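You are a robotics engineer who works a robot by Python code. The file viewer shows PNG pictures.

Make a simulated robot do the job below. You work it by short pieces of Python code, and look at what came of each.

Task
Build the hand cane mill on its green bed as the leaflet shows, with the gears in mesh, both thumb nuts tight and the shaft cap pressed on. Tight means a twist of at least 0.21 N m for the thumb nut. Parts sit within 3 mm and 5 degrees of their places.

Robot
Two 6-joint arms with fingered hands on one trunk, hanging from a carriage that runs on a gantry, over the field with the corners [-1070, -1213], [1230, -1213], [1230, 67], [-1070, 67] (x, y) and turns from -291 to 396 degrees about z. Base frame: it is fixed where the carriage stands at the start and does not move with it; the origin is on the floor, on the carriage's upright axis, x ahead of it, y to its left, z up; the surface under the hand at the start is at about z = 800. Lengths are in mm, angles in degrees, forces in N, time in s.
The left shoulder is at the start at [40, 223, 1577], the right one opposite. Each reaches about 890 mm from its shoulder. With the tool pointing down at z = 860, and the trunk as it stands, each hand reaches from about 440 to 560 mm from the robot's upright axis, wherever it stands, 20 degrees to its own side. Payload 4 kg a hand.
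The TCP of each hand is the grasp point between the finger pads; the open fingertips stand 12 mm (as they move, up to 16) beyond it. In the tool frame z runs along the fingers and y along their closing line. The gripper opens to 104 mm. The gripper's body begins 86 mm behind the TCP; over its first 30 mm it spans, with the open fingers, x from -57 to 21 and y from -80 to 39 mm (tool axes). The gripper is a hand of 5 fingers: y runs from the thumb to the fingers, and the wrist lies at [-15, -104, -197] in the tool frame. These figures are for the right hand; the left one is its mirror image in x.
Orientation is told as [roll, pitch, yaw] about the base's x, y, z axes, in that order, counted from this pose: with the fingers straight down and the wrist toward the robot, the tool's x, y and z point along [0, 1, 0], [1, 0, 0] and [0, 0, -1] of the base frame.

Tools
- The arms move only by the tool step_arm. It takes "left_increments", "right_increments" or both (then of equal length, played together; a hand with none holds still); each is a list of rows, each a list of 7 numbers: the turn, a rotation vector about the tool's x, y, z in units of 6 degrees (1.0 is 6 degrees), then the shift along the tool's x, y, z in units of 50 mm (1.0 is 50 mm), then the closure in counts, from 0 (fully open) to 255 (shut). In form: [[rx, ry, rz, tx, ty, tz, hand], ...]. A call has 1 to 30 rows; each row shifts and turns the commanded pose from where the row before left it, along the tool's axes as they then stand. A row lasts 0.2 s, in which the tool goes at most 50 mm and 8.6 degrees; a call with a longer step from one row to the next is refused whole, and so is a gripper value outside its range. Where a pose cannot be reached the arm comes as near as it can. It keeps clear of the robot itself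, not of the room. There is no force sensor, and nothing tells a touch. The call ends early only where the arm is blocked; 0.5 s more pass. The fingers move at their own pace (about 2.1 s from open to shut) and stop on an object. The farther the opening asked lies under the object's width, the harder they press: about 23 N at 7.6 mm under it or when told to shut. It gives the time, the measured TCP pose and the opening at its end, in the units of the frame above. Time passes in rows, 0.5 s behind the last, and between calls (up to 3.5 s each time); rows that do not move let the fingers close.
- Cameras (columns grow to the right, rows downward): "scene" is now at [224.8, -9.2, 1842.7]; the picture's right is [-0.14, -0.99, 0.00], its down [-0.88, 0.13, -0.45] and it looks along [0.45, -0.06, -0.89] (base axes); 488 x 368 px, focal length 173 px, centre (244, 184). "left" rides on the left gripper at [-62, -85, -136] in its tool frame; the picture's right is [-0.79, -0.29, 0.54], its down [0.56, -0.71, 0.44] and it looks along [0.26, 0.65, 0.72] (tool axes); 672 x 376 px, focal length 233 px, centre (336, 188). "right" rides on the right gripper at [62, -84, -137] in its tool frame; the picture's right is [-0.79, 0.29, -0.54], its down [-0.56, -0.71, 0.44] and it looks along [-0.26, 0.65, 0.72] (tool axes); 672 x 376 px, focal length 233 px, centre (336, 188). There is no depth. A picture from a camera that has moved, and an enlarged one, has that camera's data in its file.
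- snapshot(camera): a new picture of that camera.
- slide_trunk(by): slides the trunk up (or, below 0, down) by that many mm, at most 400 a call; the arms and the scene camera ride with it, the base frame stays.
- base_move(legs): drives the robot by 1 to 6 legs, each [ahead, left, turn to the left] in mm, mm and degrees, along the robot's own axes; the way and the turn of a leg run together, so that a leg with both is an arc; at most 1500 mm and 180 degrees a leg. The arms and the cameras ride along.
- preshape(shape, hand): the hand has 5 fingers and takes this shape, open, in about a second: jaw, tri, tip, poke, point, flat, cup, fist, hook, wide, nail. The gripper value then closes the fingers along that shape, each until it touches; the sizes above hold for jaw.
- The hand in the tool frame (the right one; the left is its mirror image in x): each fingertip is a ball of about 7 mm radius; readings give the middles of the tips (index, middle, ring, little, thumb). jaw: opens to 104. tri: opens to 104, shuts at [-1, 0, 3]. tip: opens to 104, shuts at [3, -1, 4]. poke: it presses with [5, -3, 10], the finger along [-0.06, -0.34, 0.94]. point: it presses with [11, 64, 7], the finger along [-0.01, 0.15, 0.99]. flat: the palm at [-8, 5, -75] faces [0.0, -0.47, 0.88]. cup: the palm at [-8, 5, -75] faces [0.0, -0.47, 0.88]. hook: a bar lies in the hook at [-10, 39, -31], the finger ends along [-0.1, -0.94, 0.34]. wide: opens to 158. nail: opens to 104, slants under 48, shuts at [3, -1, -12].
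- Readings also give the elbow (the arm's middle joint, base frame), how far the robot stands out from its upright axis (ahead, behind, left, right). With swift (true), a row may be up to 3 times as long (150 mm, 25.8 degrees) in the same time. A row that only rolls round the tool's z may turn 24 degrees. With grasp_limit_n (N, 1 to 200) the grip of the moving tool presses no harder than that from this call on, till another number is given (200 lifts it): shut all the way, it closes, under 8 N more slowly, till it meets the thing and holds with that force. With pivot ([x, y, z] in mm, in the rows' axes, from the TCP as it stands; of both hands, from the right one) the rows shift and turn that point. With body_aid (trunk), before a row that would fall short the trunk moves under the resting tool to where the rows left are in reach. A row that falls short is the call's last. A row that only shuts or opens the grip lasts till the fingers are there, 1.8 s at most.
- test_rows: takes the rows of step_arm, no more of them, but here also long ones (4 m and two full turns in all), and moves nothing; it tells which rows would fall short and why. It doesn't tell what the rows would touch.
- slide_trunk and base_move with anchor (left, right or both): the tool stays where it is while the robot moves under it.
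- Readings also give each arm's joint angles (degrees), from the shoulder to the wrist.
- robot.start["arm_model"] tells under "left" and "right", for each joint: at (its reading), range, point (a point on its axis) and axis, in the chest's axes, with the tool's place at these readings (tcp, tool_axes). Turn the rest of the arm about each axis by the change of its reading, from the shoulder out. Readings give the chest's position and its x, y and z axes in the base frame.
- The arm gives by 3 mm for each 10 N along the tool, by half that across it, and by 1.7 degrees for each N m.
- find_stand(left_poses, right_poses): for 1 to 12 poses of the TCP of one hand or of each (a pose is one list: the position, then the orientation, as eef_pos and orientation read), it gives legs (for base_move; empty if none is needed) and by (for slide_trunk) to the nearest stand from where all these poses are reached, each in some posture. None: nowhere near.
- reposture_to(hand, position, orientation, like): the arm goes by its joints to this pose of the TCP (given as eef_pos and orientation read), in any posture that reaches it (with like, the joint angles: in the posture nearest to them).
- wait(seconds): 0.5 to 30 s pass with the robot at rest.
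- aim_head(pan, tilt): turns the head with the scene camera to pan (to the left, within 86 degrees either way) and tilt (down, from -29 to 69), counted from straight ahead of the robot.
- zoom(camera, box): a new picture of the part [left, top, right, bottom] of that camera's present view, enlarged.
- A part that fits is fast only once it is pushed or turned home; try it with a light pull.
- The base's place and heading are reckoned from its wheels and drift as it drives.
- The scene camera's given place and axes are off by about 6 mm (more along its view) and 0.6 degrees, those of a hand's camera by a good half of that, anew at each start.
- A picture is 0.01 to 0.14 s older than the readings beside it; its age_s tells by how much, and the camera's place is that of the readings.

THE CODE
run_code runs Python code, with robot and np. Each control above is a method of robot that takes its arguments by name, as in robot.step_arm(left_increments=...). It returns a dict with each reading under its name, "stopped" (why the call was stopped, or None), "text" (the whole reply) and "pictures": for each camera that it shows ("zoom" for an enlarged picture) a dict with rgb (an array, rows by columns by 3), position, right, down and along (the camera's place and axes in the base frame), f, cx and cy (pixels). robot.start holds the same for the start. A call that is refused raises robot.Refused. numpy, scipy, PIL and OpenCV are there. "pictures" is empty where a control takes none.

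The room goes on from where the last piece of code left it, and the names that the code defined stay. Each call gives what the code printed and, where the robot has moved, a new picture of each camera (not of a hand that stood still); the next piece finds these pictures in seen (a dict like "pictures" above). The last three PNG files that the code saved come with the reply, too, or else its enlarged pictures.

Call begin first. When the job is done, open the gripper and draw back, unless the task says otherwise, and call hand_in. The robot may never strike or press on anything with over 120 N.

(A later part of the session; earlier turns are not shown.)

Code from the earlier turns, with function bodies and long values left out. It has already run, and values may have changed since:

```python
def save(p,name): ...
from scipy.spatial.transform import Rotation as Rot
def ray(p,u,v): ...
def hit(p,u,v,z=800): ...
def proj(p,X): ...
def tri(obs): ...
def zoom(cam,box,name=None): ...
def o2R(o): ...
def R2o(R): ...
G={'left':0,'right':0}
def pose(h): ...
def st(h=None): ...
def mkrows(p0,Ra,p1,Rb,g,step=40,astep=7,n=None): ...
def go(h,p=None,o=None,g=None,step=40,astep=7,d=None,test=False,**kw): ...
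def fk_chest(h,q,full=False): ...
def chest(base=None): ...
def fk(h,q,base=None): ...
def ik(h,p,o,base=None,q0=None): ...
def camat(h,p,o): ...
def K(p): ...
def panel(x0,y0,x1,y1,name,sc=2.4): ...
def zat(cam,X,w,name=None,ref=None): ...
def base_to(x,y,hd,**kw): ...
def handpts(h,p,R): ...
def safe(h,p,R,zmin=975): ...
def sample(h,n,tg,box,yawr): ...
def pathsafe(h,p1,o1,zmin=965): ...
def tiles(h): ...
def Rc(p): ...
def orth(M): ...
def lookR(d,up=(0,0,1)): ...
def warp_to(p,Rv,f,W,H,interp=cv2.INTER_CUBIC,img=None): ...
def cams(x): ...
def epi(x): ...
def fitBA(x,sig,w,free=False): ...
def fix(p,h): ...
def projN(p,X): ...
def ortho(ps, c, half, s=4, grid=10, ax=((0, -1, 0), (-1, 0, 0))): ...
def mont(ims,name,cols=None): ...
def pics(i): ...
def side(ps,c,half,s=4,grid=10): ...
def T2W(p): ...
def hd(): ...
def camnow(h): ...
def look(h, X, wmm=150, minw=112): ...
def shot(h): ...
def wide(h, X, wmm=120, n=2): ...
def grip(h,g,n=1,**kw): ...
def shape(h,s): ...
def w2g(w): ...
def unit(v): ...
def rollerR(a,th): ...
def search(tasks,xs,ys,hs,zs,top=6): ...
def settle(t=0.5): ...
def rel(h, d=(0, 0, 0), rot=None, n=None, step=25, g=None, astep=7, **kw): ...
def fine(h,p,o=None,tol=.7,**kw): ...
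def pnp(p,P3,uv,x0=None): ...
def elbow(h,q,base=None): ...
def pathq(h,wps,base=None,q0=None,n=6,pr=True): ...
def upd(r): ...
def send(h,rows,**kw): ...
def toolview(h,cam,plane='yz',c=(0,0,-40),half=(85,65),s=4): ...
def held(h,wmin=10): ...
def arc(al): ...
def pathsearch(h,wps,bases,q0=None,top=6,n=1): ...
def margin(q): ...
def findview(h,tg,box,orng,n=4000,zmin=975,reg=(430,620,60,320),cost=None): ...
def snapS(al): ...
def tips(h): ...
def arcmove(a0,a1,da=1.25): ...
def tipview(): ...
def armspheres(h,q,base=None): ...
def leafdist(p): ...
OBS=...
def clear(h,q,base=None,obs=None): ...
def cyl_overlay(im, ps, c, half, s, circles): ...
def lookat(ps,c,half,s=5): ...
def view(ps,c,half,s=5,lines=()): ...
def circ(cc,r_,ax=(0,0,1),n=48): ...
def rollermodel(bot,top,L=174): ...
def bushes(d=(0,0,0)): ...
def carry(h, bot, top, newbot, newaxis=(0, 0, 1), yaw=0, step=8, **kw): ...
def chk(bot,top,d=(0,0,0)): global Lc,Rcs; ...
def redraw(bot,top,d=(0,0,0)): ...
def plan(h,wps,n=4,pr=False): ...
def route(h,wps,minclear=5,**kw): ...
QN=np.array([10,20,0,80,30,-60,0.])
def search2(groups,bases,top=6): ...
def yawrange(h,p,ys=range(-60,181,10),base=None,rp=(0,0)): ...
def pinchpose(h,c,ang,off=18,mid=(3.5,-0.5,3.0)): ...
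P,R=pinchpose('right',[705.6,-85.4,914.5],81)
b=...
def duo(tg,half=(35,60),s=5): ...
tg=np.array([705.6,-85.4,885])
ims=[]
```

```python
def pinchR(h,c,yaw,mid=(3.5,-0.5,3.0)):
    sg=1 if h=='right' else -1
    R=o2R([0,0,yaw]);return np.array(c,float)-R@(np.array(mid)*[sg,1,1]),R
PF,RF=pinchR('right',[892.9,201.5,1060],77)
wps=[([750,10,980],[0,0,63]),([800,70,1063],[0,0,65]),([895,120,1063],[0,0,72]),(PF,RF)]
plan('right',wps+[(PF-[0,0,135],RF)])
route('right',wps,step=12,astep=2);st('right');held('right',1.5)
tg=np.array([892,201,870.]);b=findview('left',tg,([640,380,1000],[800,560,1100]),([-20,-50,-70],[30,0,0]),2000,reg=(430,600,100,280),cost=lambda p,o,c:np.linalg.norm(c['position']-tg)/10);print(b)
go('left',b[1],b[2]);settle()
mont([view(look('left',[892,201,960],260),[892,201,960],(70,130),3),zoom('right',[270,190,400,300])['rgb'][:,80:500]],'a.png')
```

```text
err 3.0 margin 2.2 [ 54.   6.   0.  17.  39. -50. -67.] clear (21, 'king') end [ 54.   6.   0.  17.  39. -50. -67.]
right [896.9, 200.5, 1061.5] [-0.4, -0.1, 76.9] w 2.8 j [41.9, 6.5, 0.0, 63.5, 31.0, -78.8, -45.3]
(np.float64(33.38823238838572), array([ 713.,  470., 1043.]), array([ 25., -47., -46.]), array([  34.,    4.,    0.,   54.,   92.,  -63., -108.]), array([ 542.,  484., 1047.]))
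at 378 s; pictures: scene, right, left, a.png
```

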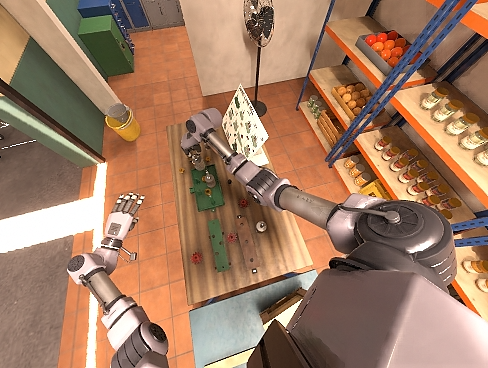

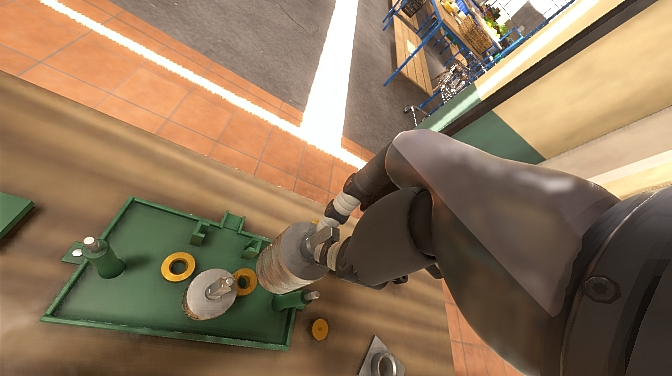

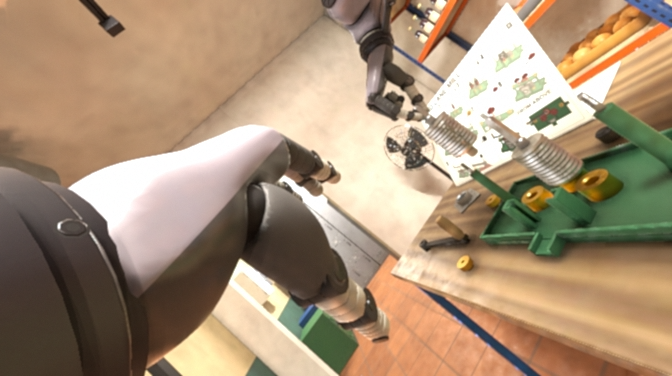

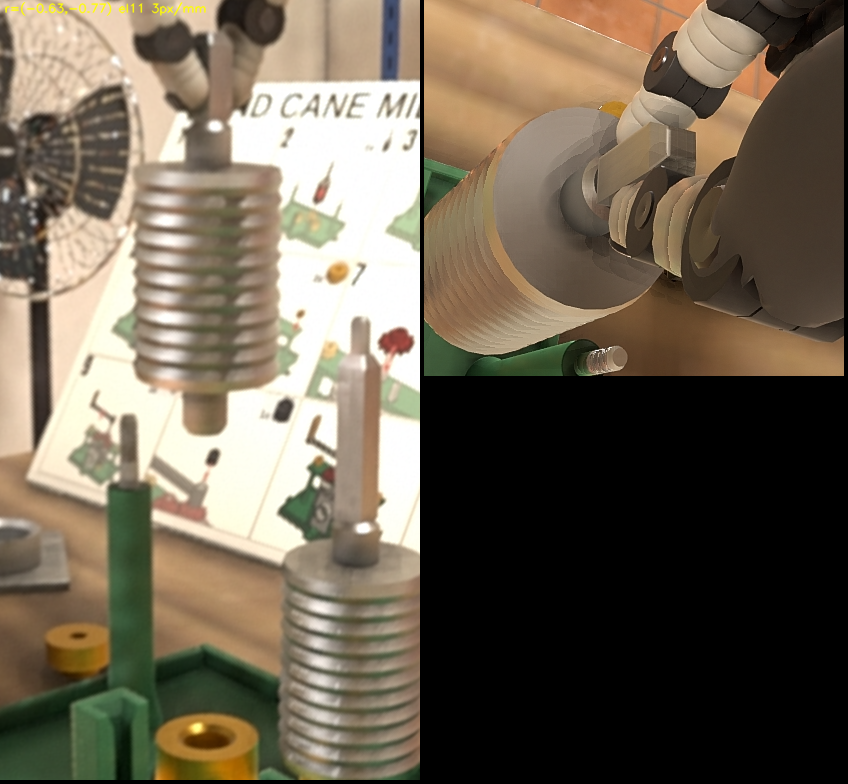

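```python
upd(robot.slide_trunk(by=-35));st();tips('right')
go('right',PF+[2.5,2,-1060+1003],RF,step=10);settle();st('right')
def chk(bot,top,d=(0,0,0),L=134):
    global Lc,Rcs
    Lc=[look('left',np.array(bot)+[0,0,50],190),look('left',np.array(bot)+[0,0,0],80)];Rcs=wide('right',np.array(bot)+[0,0,45],130);redraw(bot,top,d,L)
def redraw(bot,top,d=(0,0,0),L=134):
    M=rollermodel(bot,top,L)+bushes(d);b=np.array(bot)
    mont([view(Rcs,b+[0,0,45],(55,70),6,M),view(Lc,b+[0,0,45],(45,105),4,M),view(Lc,b+[0,0,0],(35,40),9,M)],'a.png')
chk([895.4,203.5,888],[895.4,203.5,1022],(.5,.3,0))
```

```text
left [716.4, 469.6, 1010.3] [25.3, -47.0, -46.3] w 103.7 j [34.1, 3.7, 0.0, 53.6, 91.0, -62.4, -107.9]
right [897.8, 199.7, 1027.7] [-0.2, 0.1, 77.0] w 2.8 j [42.1, 6.5, 0.0, 63.3, 30.9, -79.2, -45.1]
base [203.2, 39.8, 33.9] chest [199.9, 40.5, 1430.8] t 379.6
  tips [5.9, 7.7, 4.5] [-9.8, -3.8, -58.8] [0.2, -8.5, 2.7] w 2.8
right [897.0, 203.1, 1005.0] [-0.2, 0.1, 77.0] w 2.8 j [42.4, 6.1, 0.0, 59.0, 31.0, -75.6, -47.1]
at 382 s; pictures: scene, right, left, a.png
```

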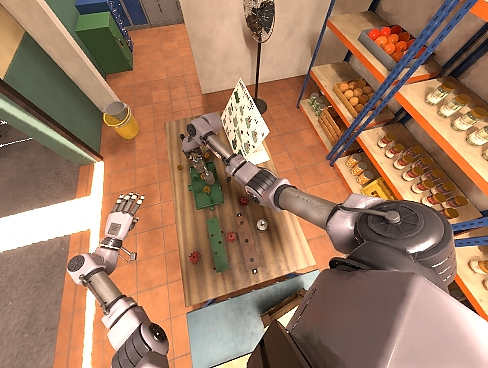

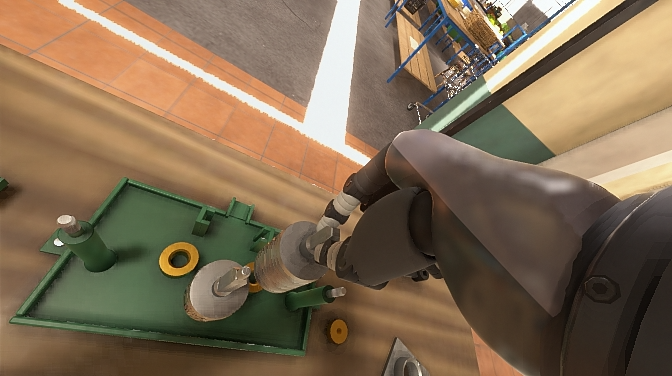

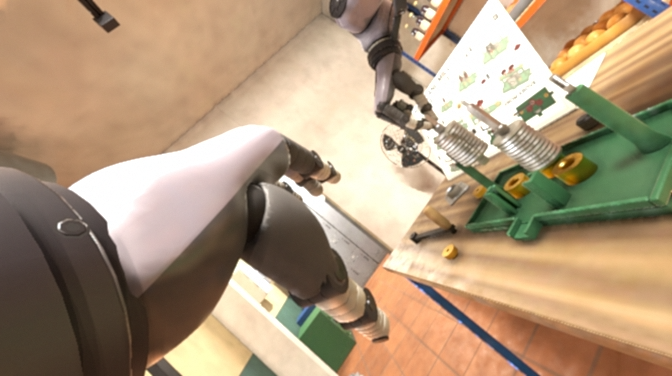

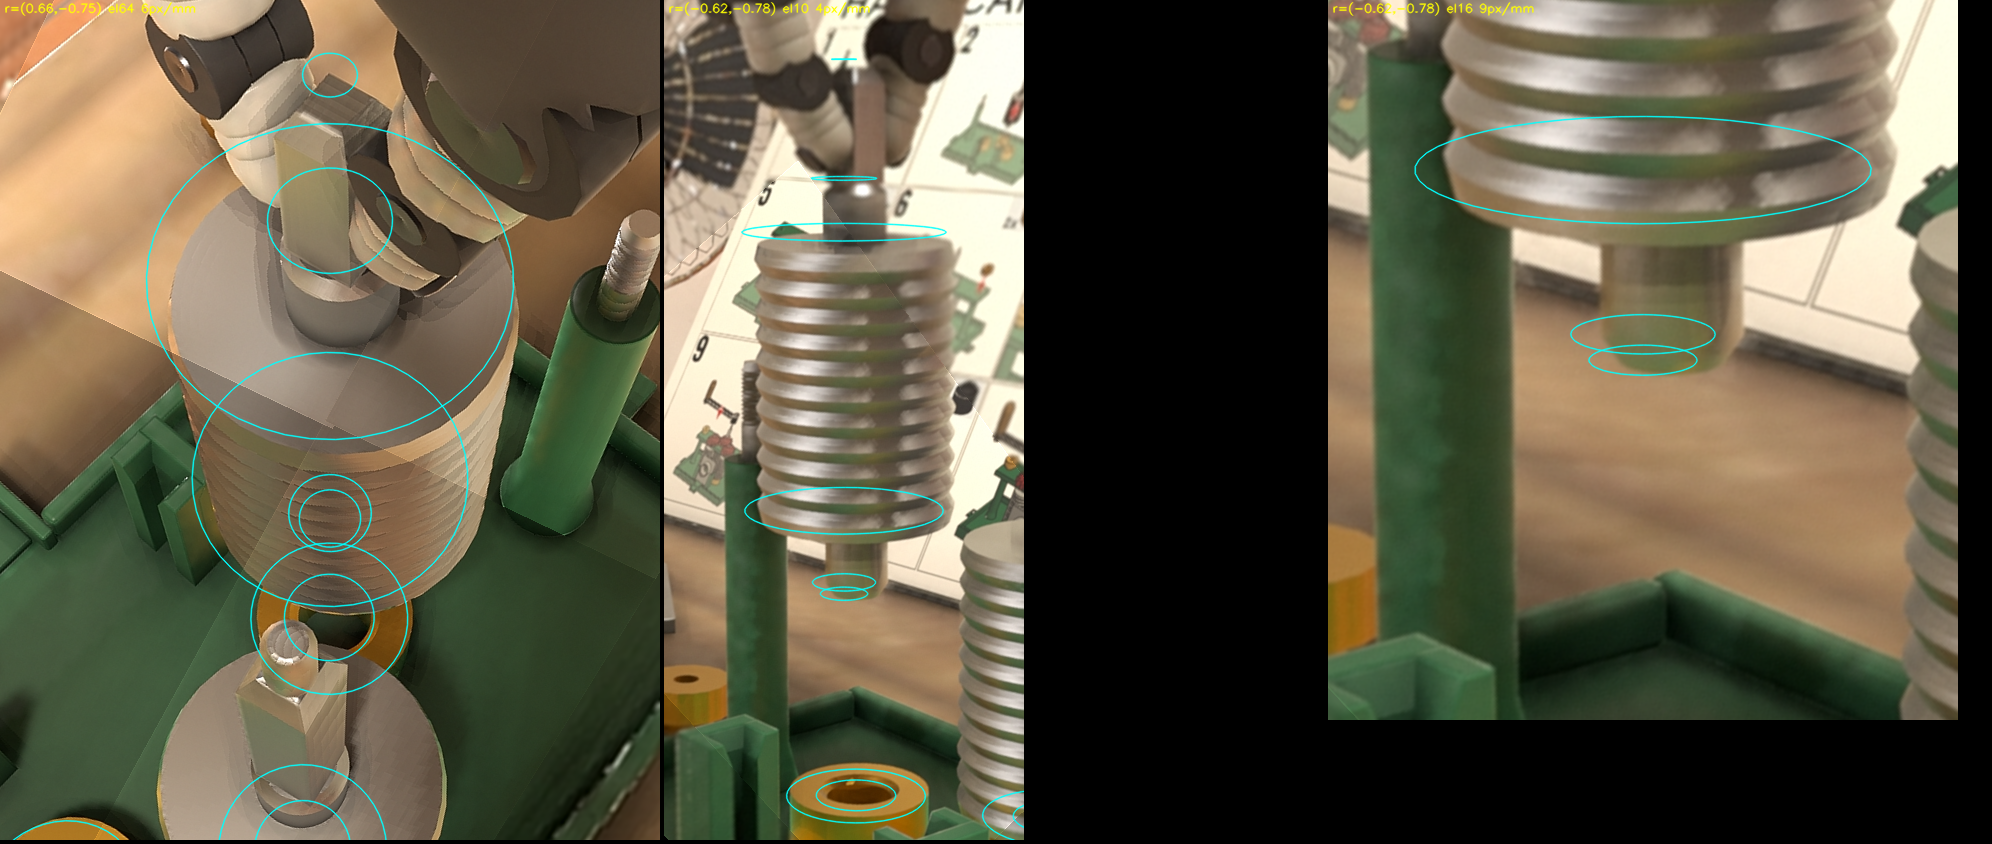

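```python
rel('right',(-1,2.5,0));rel('right',(0,0,-35),step=6);rel('right',(-1.5,-1,-10),step=5);settle();st('right');tips('right')
chk([892.9,201.5,841],[892.9,201.5,975],(.5,.3,0))
```

```text
right [896.3, 204.9, 961.4] [-0.2, 0.1, 77.0] w 2.8 j [43.1, 5.4, 0.0, 49.8, 31.8, -68.2, -51.5]
  tips [5.9, 7.7, 4.5] [-9.8, -3.8, -58.8] [0.2, -8.5, 2.7] w 2.8
at 385 s; pictures: scene, right, a.png
```

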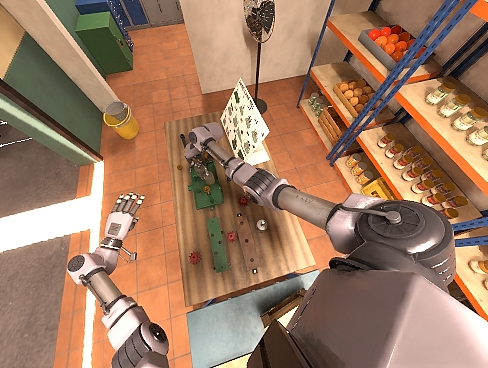

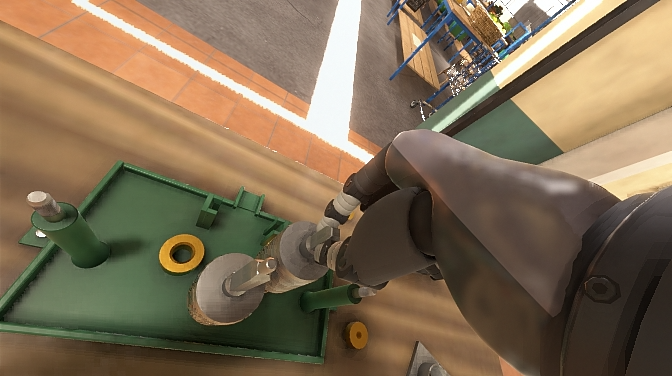

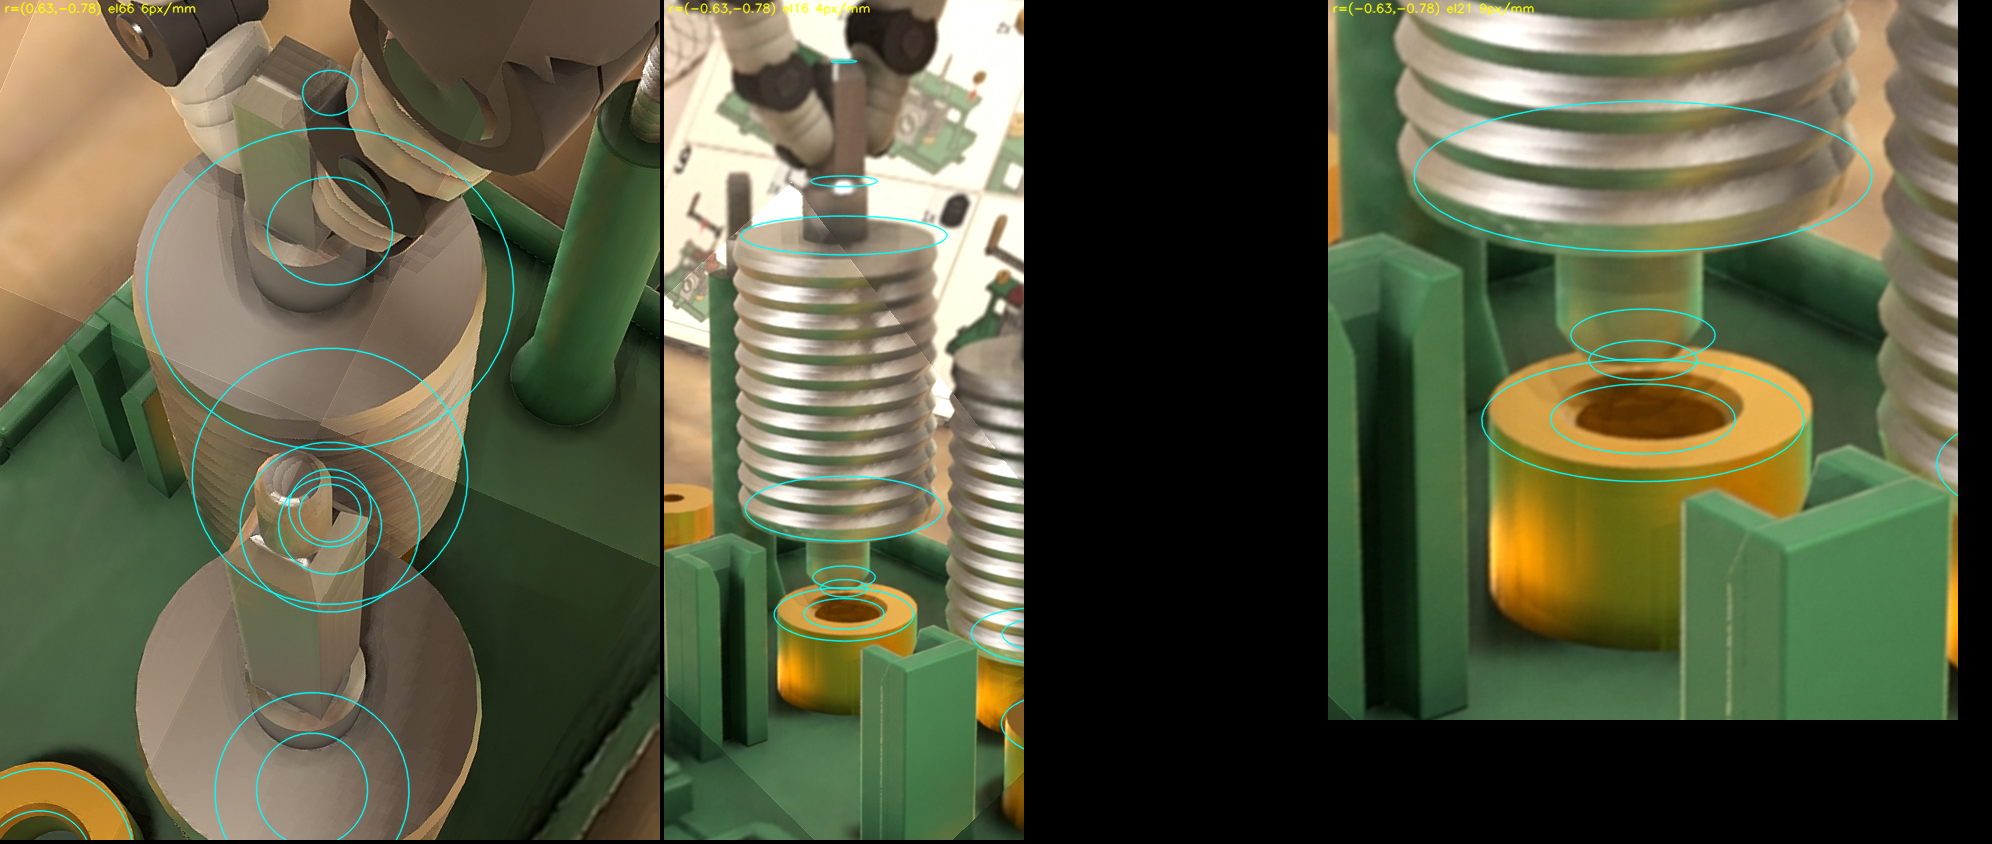

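```python
rel('right',(0,-3,-3),n=3);settle();st('right')
chk([892.9,201.5,838],[892.9,201.5,972],(.5,.3,0))
```

```text
right [894.5, 202.0, 957.8] [-0.2, 0.1, 77.0] w 2.8 j [42.4, 5.6, 0.0, 50.5, 32.0, -68.2, -51.6]
at 387 s; pictures: scene, right, a.png
```

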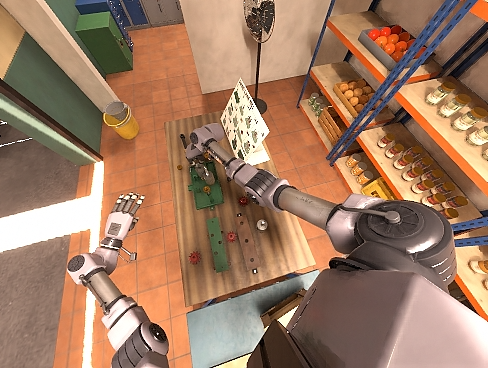

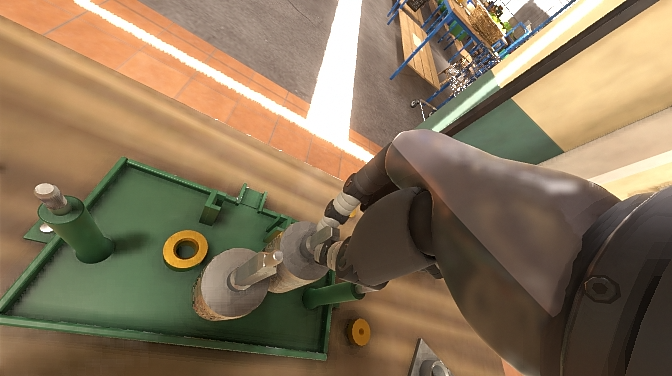

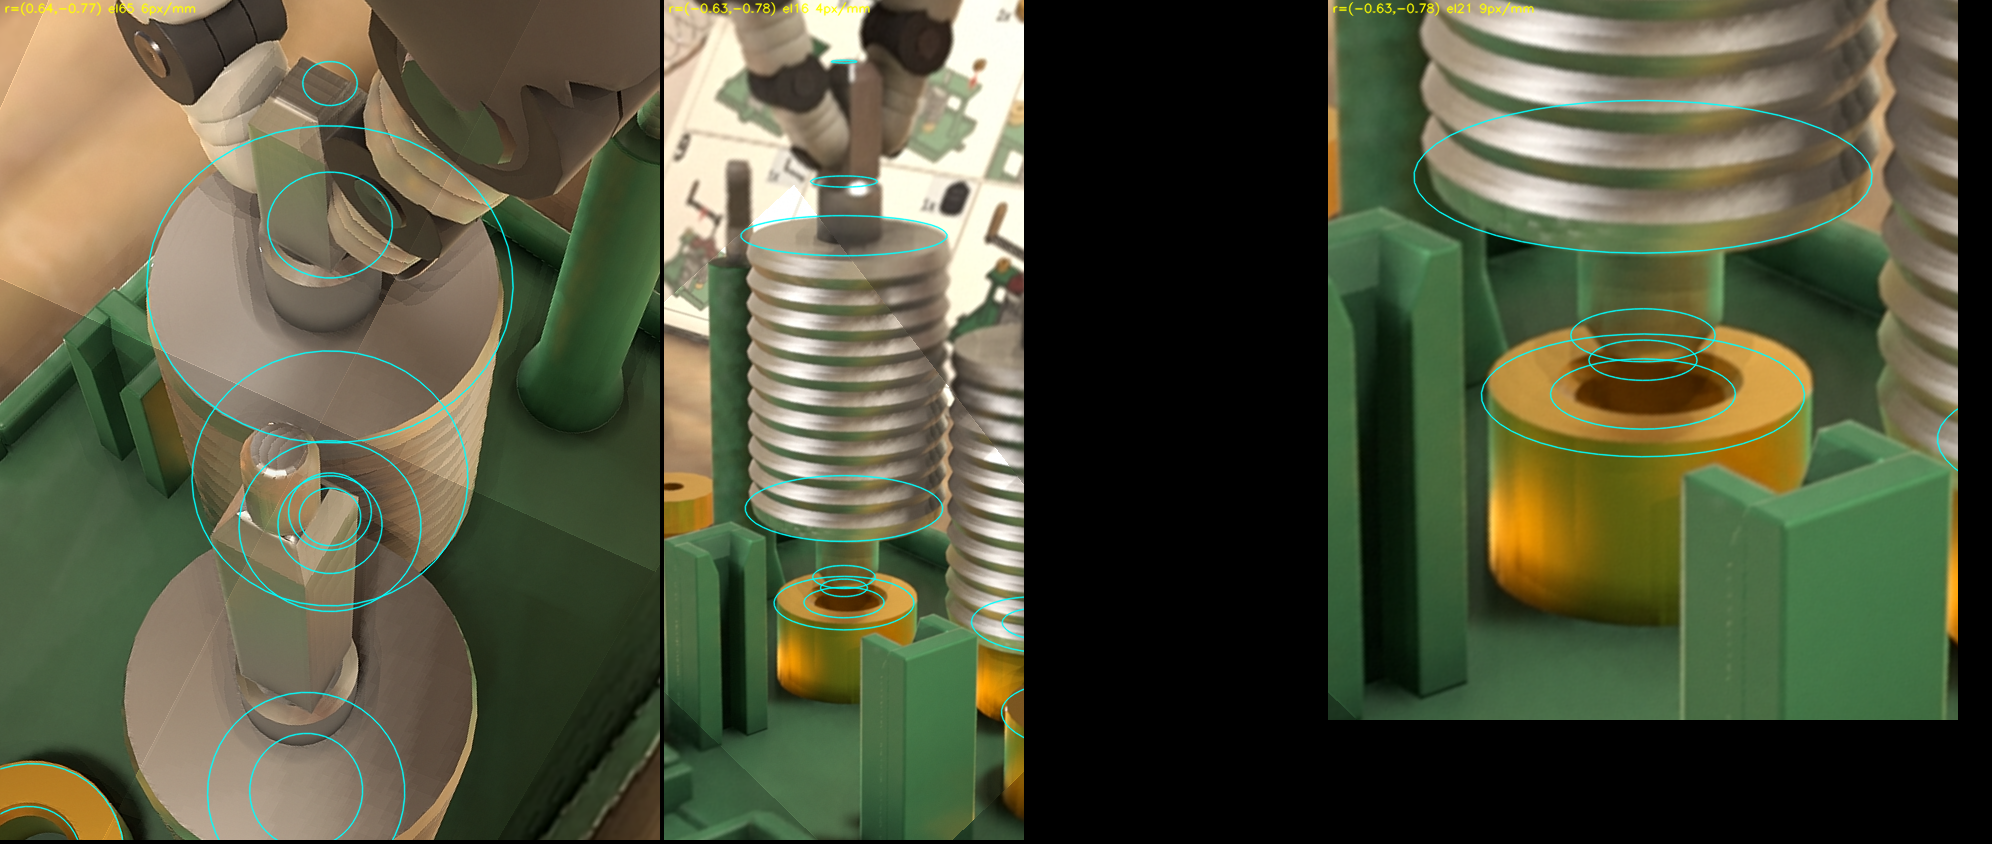

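```python
rel('right',(0.3,0,-26),step=3);settle();st('right');tips('right')
chk([892.9,201.5,812],[892.9,201.5,946],(.5,.3,0))
```

```text
right [895.1, 202.5, 934.5] [-0.3, 0.2, 77.0] w 2.8 j [44.1, 5.5, 0.0, 43.1, 33.2, -63.4, -55.0]
  tips [5.9, 7.7, 4.5] [-9.8, -3.8, -58.8] [0.2, -8.5, 2.7] w 2.8
at 390 s; pictures: scene, right, a.png
```

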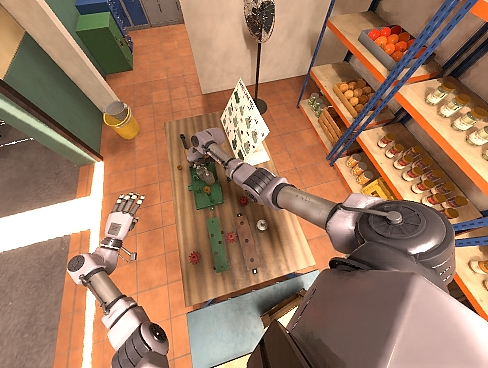

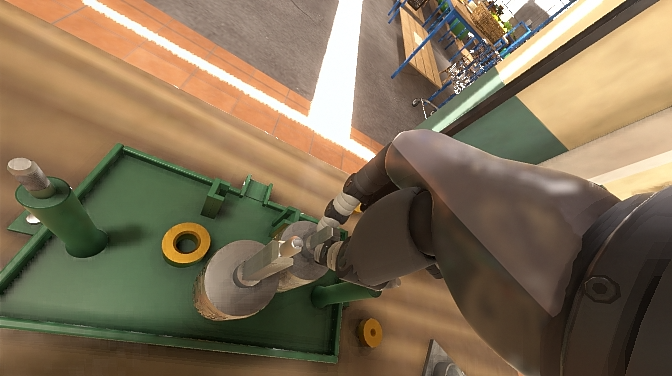

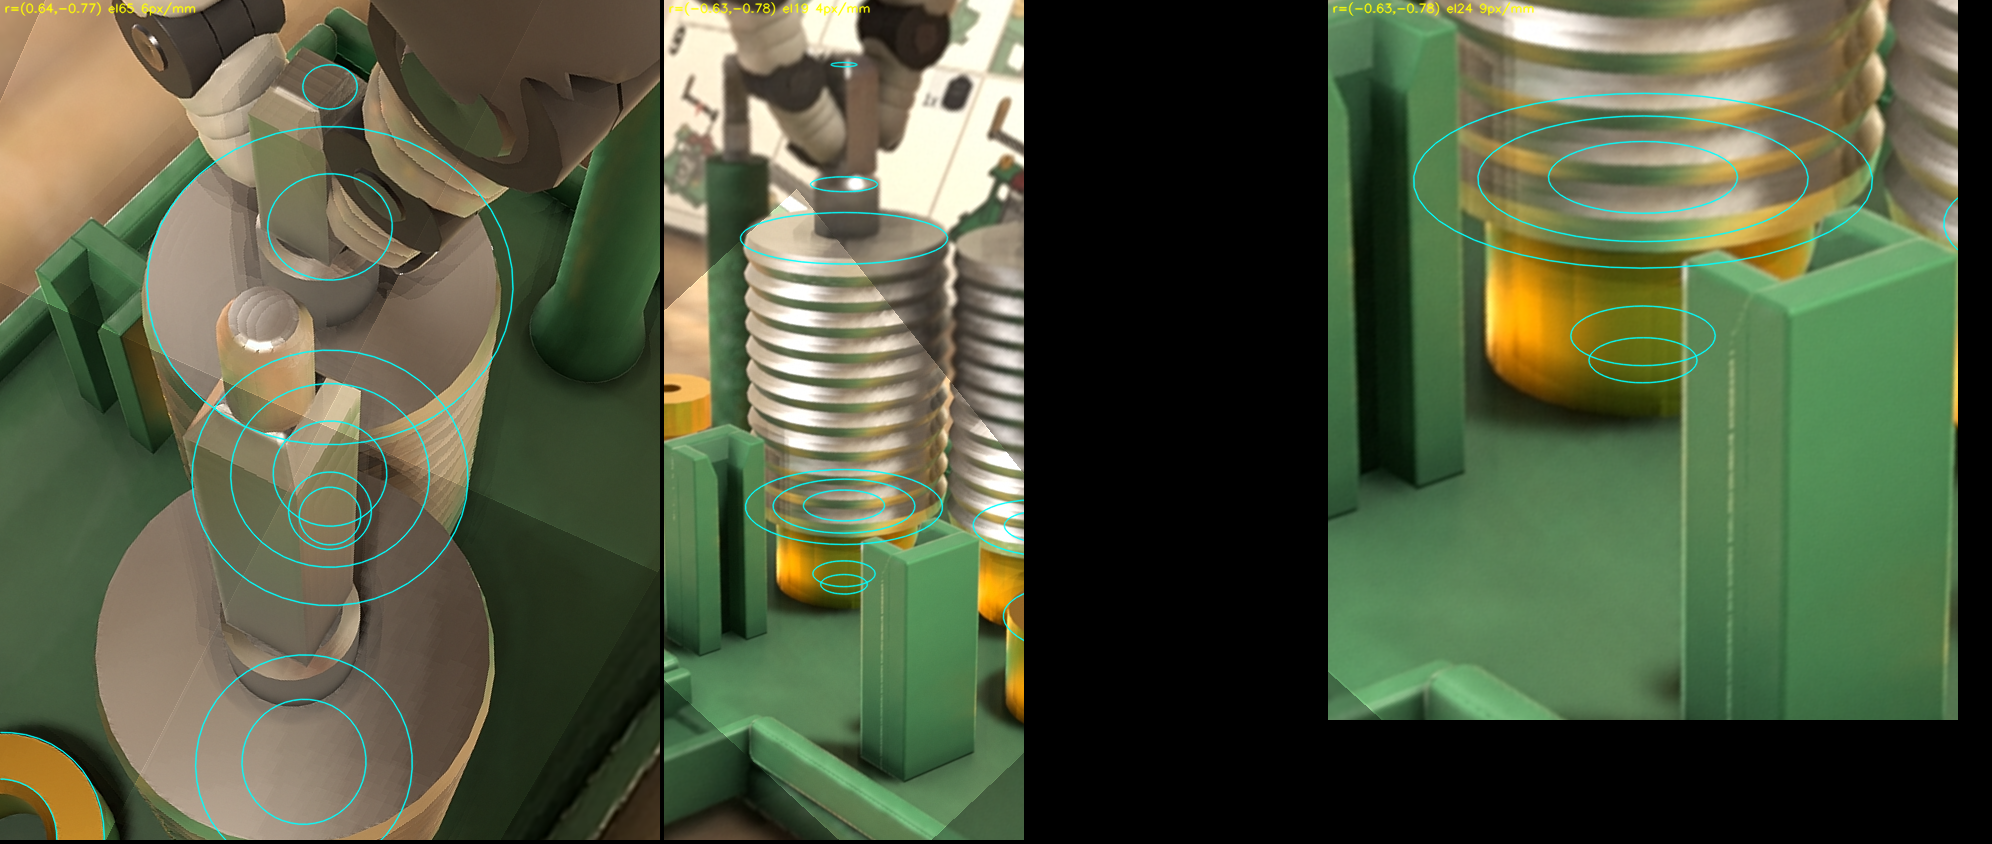

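```python
def turn(h,c,ang,dz=0,astep=4):
    p,R=pose(h);n=int(np.ceil(abs(ang)/astep));rows=[]
    for k in range(n):
        Q=Rot.from_euler('z',ang/n,degrees=True).as_matrix();c_=np.r_[c[:2],p[2]];p1=c_+Q@(p-c_)+[0,0,dz/n];R1=Q@R
        rows+=mkrows(p,R,p1,R1,G[h],n=1);p,R=p1,R1
    return send(h,rows)
turn('right',np.array([892.5,201.3,0]),16);grip('right',w2g(14));grip('right',w2g(28));rel('right',(0,0,85),step=20);settle();st('right')
VF=wide('right',[870,190,930],110)
mont([ortho(VF,[892.5,201.3,946],(20,20),10,5),ortho(VF,[850.5,171.5,970],(20,20),10,5)],'a.png')
OBS['F']=((892.5,201.3),8,947);OBS.pop('s2');OBS.pop('s2s')
for z in (920,1000,1050): print(z,yawrange('right',[532,-18,z]))
for bb in ([130,40,34,1480],[130,40,40,1500],[160,40,34,1520]): print(bb,yawrange('right',[532,-18,920],base=bb),yawrange('right',[807,201,935],base=bb))
```

```text
>> right hand out of reach, approached as far as the arm can row 4 (row 4: the arm is stretched; short by 1.0 mm and 4.0 degrees)
Traceback (most recent call last):
  File "code81", line 8, in <module>
    turn('right',np.array([892.5,201.3,0]),16);grip('right',w2g(14));grip('right',w2g(28));rel('right',(0,0,85),step=20);settle();st('right')
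    ~~~~^^^^^^^^^^^^^^^^^^^^^^^^^^^^^^^^^^^^^^
  File "code81", line 7, in turn
    return send(h,rows)
  File "code38", line 14, in send
    if r.get('stopped') or S['short']: raise RuntimeError('move ended early: '+str(S[h+'_eef_pos']))
                                       ^^^^^^^^^^^^^^^^^^^^^^^^^^^^^^^^^^^^^^^^^^^^^^^^^^^^^^^^^^^^^
RuntimeError: move ended early: [893.6, 202.2, 936.1]
at 391 s; pictures: scene, right
```

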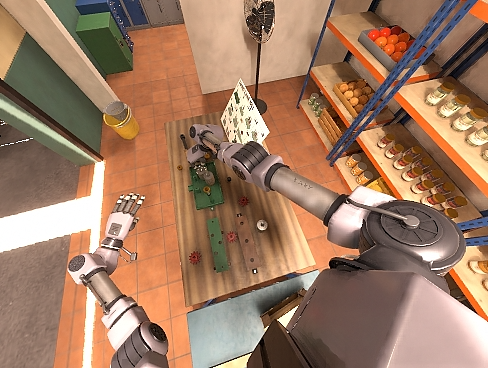

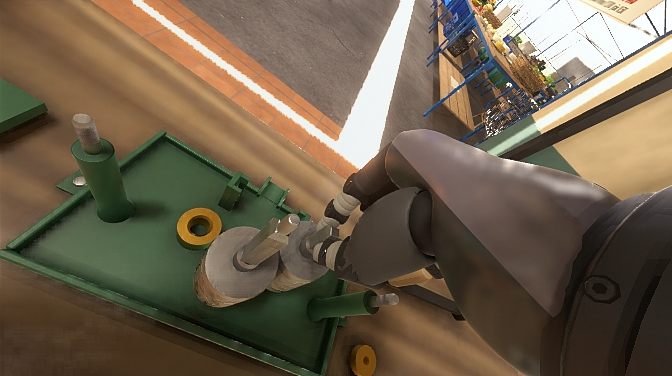

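```python
st('right');grip('right',w2g(14));grip('right',w2g(28));rel('right',(0,0,85),step=20);settle();st('right')
VF=wide('right',[870,190,950],110)
mont([ortho(VF,[892.5,201.3,946],(20,20),10,5),ortho(VF,[850.5,171.5,970],(20,20),10,5)],'a.png')
OBS['F']=((892.5,201.3),8,947);OBS.pop('s2');OBS.pop('s2s')
for z in (920,1000,1050): print(z,yawrange('right',[532,-18,z]))
for bb in ([130,40,34,1480],[130,40,40,1500],[160,40,34,1520]): print(bb,yawrange('right',[532,-18,920],base=bb),yawrange('right',[807,201,935],base=bb))
```

```text
right [893.6, 202.2, 936.1] [-0.1, 0.0, 88.8] w 2.8 j [59.7, 6.6, 0.0, 13.0, 41.5, -59.5, -77.7]
  >> right hand out of reach, approached as far as the arm can row 2 (row 2: joint 3 at its end (1 is at the shoulder); short by 18.0 mm and 0.0 degrees)
Traceback (most recent call last):
  File "code82", line 2, in <module>
    st('right');grip('right',w2g(14));grip('right',w2g(28));rel('right',(0,0,85),step=20);settle();st('right')
                                                            ~~~^^^^^^^^^^^^^^^^^^^^^^^^^^
  File "code26", line 7, in rel
    return send(h,mkrows(p0,Ra,p0+np.array(d,float),Rb,G[h],step,astep,n),**kw)
  File "code38", line 14, in send
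    if r.get('stopped') or S['short']: raise RuntimeError('move ended early: '+str(S[h+'_eef_pos']))
                                       ^^^^^^^^^^^^^^^^^^^^^^^^^^^^^^^^^^^^^^^^^^^^^^^^^^^^^^^^^^^^^
RuntimeError: move ended early: [896.4, 201.3, 948.8]
at 395 s; pictures: scene, right
```

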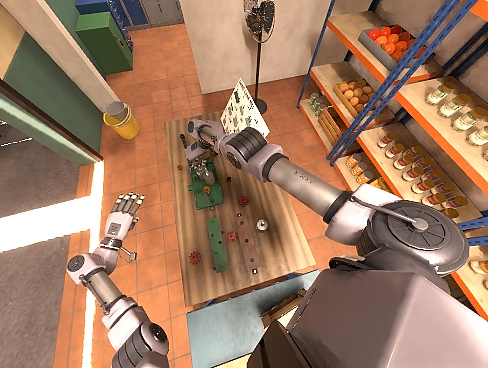

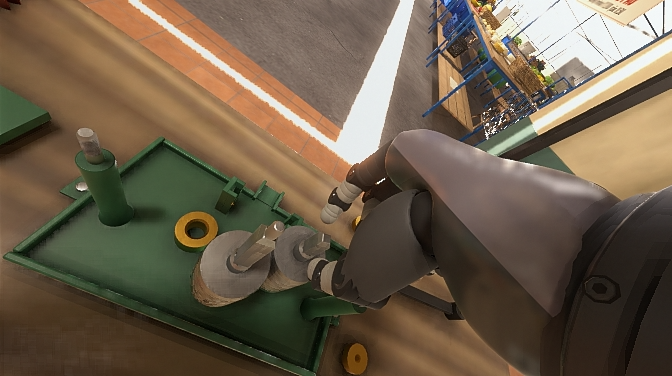

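```python
st('right');upd(robot.slide_trunk(by=110));st()
q,e=ik('right',np.array([860,170,1090.]),[0,0,70],None,QN);print(q,e)
upd(robot.reposture_to(hand='right',position=[860,170,1090],orientation=[0,0,70],like=q.tolist()));st('right')
```

```text
right [896.4, 201.3, 948.8] [-0.1, 0.0, 88.8] w 29.1 j [67.0, 6.9, 0.0, 1.1, 42.8, -56.3, -81.7]
left [716.7, 468.8, 1119.0] [25.3, -47.1, -46.4] w 103.7 j [33.8, 3.7, 0.0, 54.6, 90.5, -62.4, -107.1]
right [896.7, 202.2, 1059.4] [0.1, 0.0, 89.0] w 29.1 j [67.1, 6.8, 0.0, 1.3, 42.7, -56.7, -81.5]
base [203.1, 39.8, 33.9] chest [201.3, 41.0, 1538.7] t 396.5
[ 29.32   6.67   0.    76.31  28.41 -76.04 -37.49] 0.0
right [860.3, 170.4, 1090.3] [-0.2, -0.1, 70.1] w 29.1 j [29.3, 6.6, 0.0, 76.2, 28.4, -75.7, -37.8]
at 399 s; pictures: scene, right, left
```

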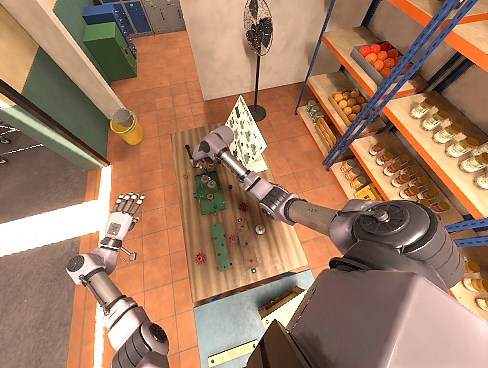

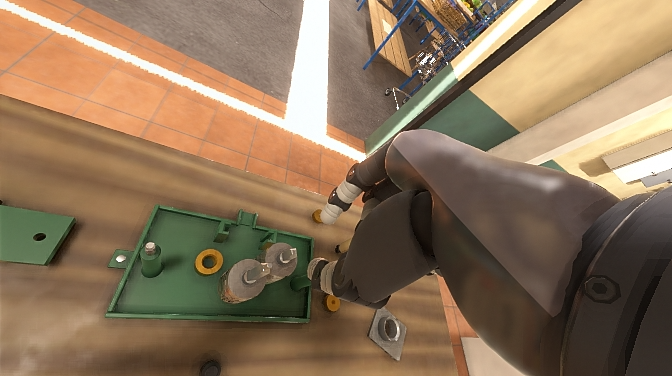

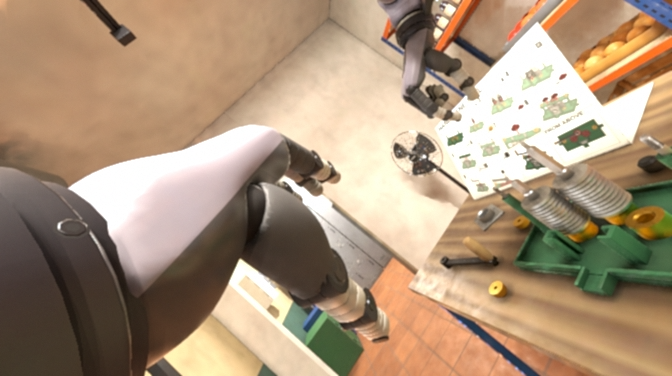

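```python
def margin(q): return min(q[1]+11,q[3]-25,135-q[3],abs(q[5])-10,110-abs(q[5]),160-abs(q[4]),165-abs(q[6]),q[0]+55)
OBS['F']=((892.5,201.3),8,947);OBS.pop('s2');OBS.pop('s2s')
VF=wide('right',[870,190,950],110)
mont([ortho(VF,[892.5,201.3,946],(20,20),10,5),ortho(VF,[850.5,171.5,970],(20,20),10,5)],'b.png')
route('right',[([620,10,1010],[0,0,55])]);V1=wide('right',[532,-18,905],90)
route('right',[([570,0,990],[0,0,100])]);V2=wide('right',[532,-18,905],90)
mont([ortho(W_,[532,-18,z_],(35,35),7,5) for z_ in (892,933) for W_ in (V1,V2)],'a.png',2)
```

```text
at 404 s; pictures: scene, right, b.png, a.png
```

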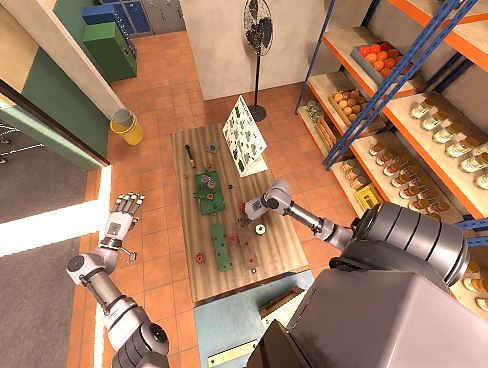

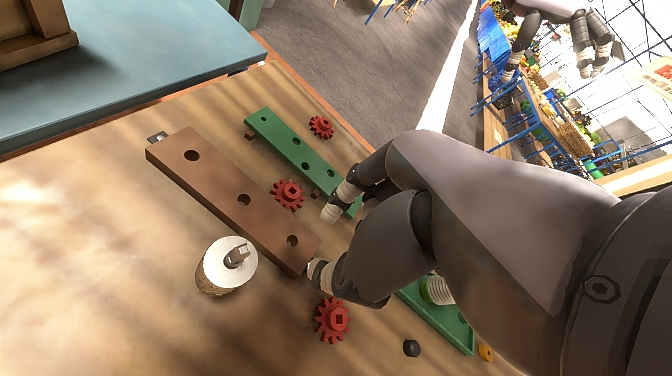

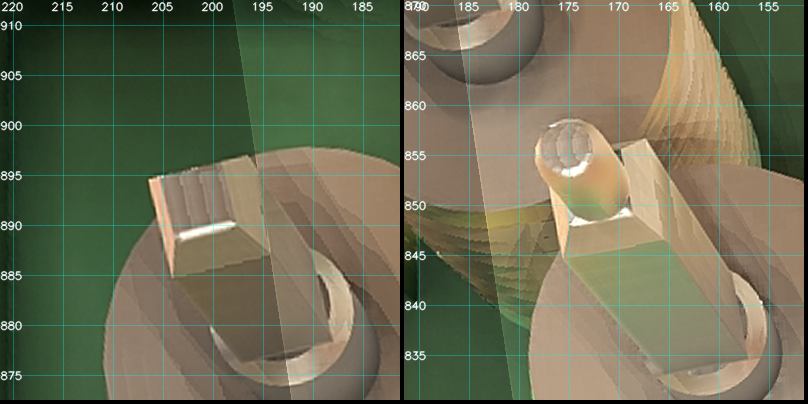

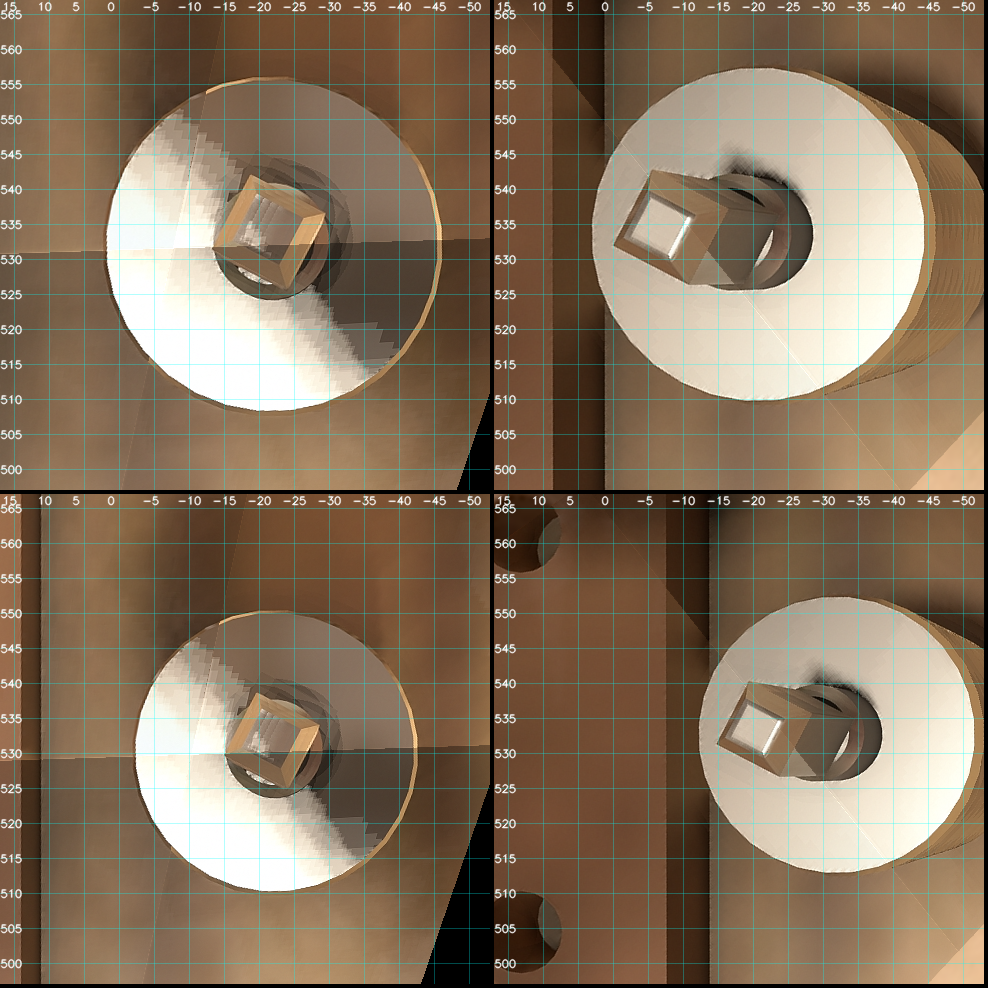

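```python
P,R=pinchpose('right',[532.8,-21.3,915],152,off=19)
plan('right',[(P+[0,0,50],R),(P,R),(P+[40,0,50],R),([700,100,1063],[0,0,101]),([807,201,1063],[0,0,101])])
route('right',[(P+[0,0,50],R)]);V3=wide('right',[532,-21,905],90);grip('right',w2g(26));go('right',P,R,step=10);settle();st('right');print(P)
V4=wide('right',[532,-21,905],70)
mont([ortho(W_,[532,-21,892],(35,35),7,5) for W_ in (V3,V4)]+[zoom('right',[270,190,400,300])['rgb']],'a.png')
```

```text
err 0.0 margin 14.7 [ 33.   4.   0.  68.  37. -86. -67.] clear (115, 'leaf') end [ 33.   4.   0.  68.  37. -86. -67.]
right [535.5, -18.5, 917.7] [-0.3, 0.1, 133.0] w 26.3 j [-16.9, 11.8, 0.0, 102.0, 48.0, -89.8, -98.7]
[535.02 -18.55 918.  ]
at 408 s; pictures: scene, right
```

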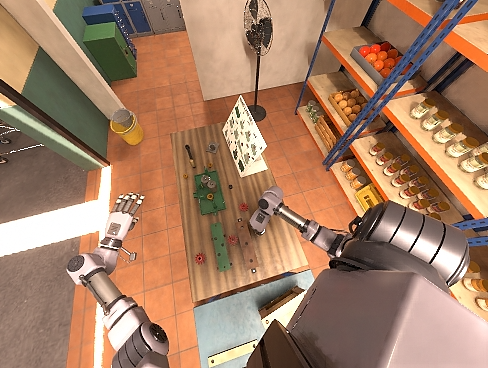

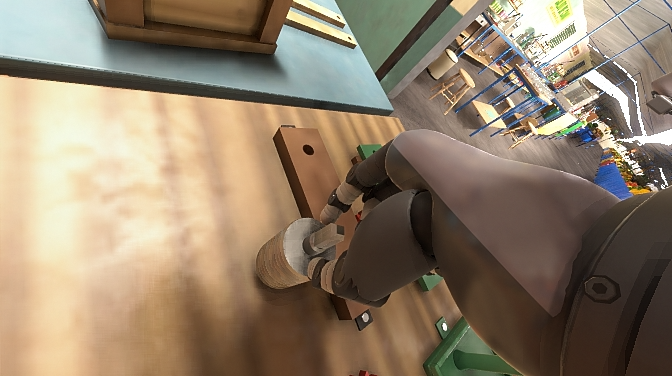

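View /workdir/runs/start0/a.png

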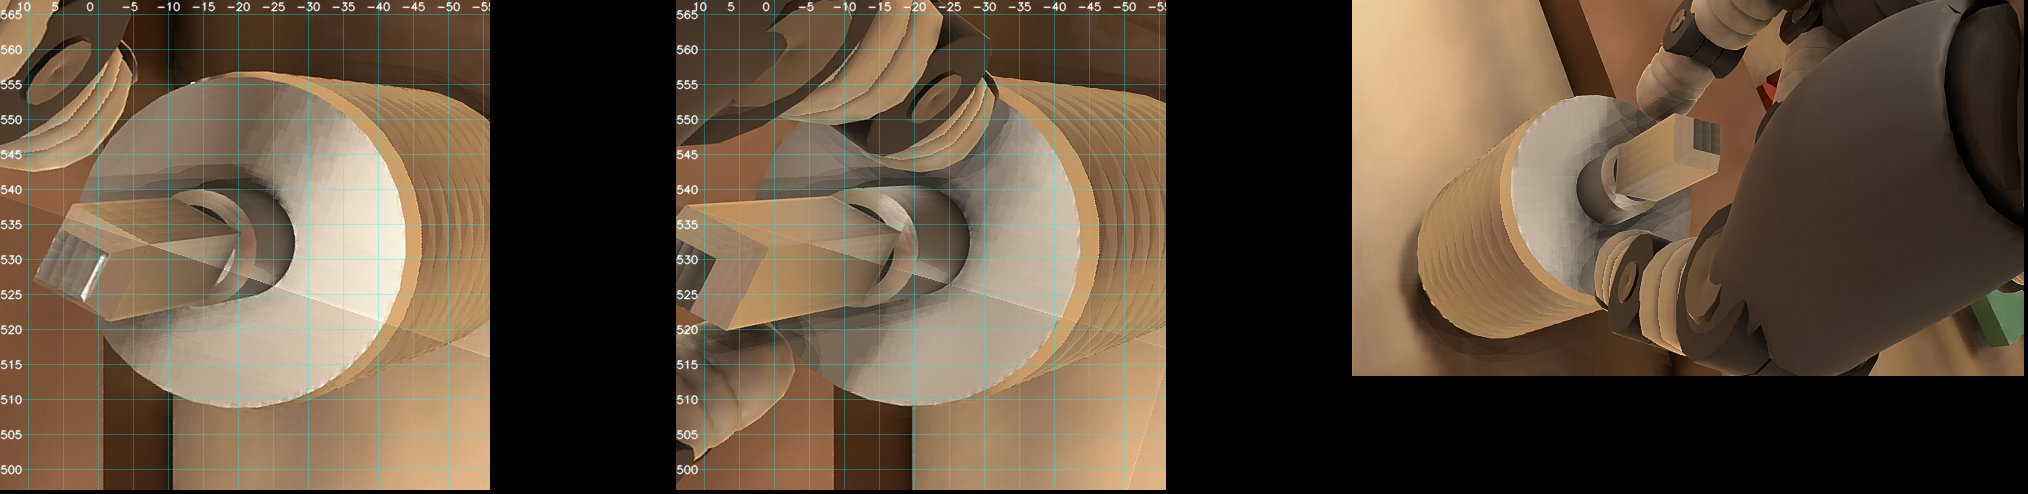

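```python
NF=[0]
def nm(): NF[0]+=1;return 'p%03d.png'%NF[0]
def show(ims,cols=None): mont(ims,nm(),cols)
def handz(): return zoom('right',[270,190,400,300])['rgb'][:,80:500]
rel('right',(-0.6,0.8,0));grip('right',255,2);st('right');tips('right');ims=[handz()]
for d in [(0,0,6),(5,0,6),(15,0,3)]:
    rel('right',d,n=4);settle(1);st('right');tips('right');ims.append(handz())
show(ims)
```

```text
right [535.2, -19.6, 915.3] [-0.2, 0.1, 133.0] w 6.4 j [-16.9, 11.6, 0.0, 101.9, 47.7, -89.7, -98.7]
  tips [5.8, 8.5, 3.3] [-10.4, -4.3, -50.6] [-4.5, -8.2, 2.8] w 6.4
right [534.9, -20.2, 920.6] [-0.3, 0.1, 133.0] w 4.8 j [-17.1, 12.0, 0.0, 102.8, 48.1, -90.0, -98.3]
  tips [6.7, 9.0, 3.8] [-10.2, -2.6, -58.8] [1.2, -9.1, 1.3] w 4.8
right [540.1, -19.3, 929.0] [0.1, 0.3, 133.0] w 5.0 j [-16.7, 12.5, 0.0, 104.1, 48.4, -91.4, -96.7]
  tips [6.7, 9.0, 3.8] [-10.2, -2.6, -58.8] [-0.5, -9.2, 1.9] w 5.0
right [554.6, -21.0, 931.9] [0.1, 0.3, 133.0] w 5.0 j [-14.9, 13.9, 0.0, 102.7, 49.9, -91.7, -96.5]
  tips [6.7, 9.0, 3.8] [-10.2, -2.6, -58.8] [-0.5, -9.2, 1.9] w 5.0
at 417 s; pictures: scene, right, p001.png
```

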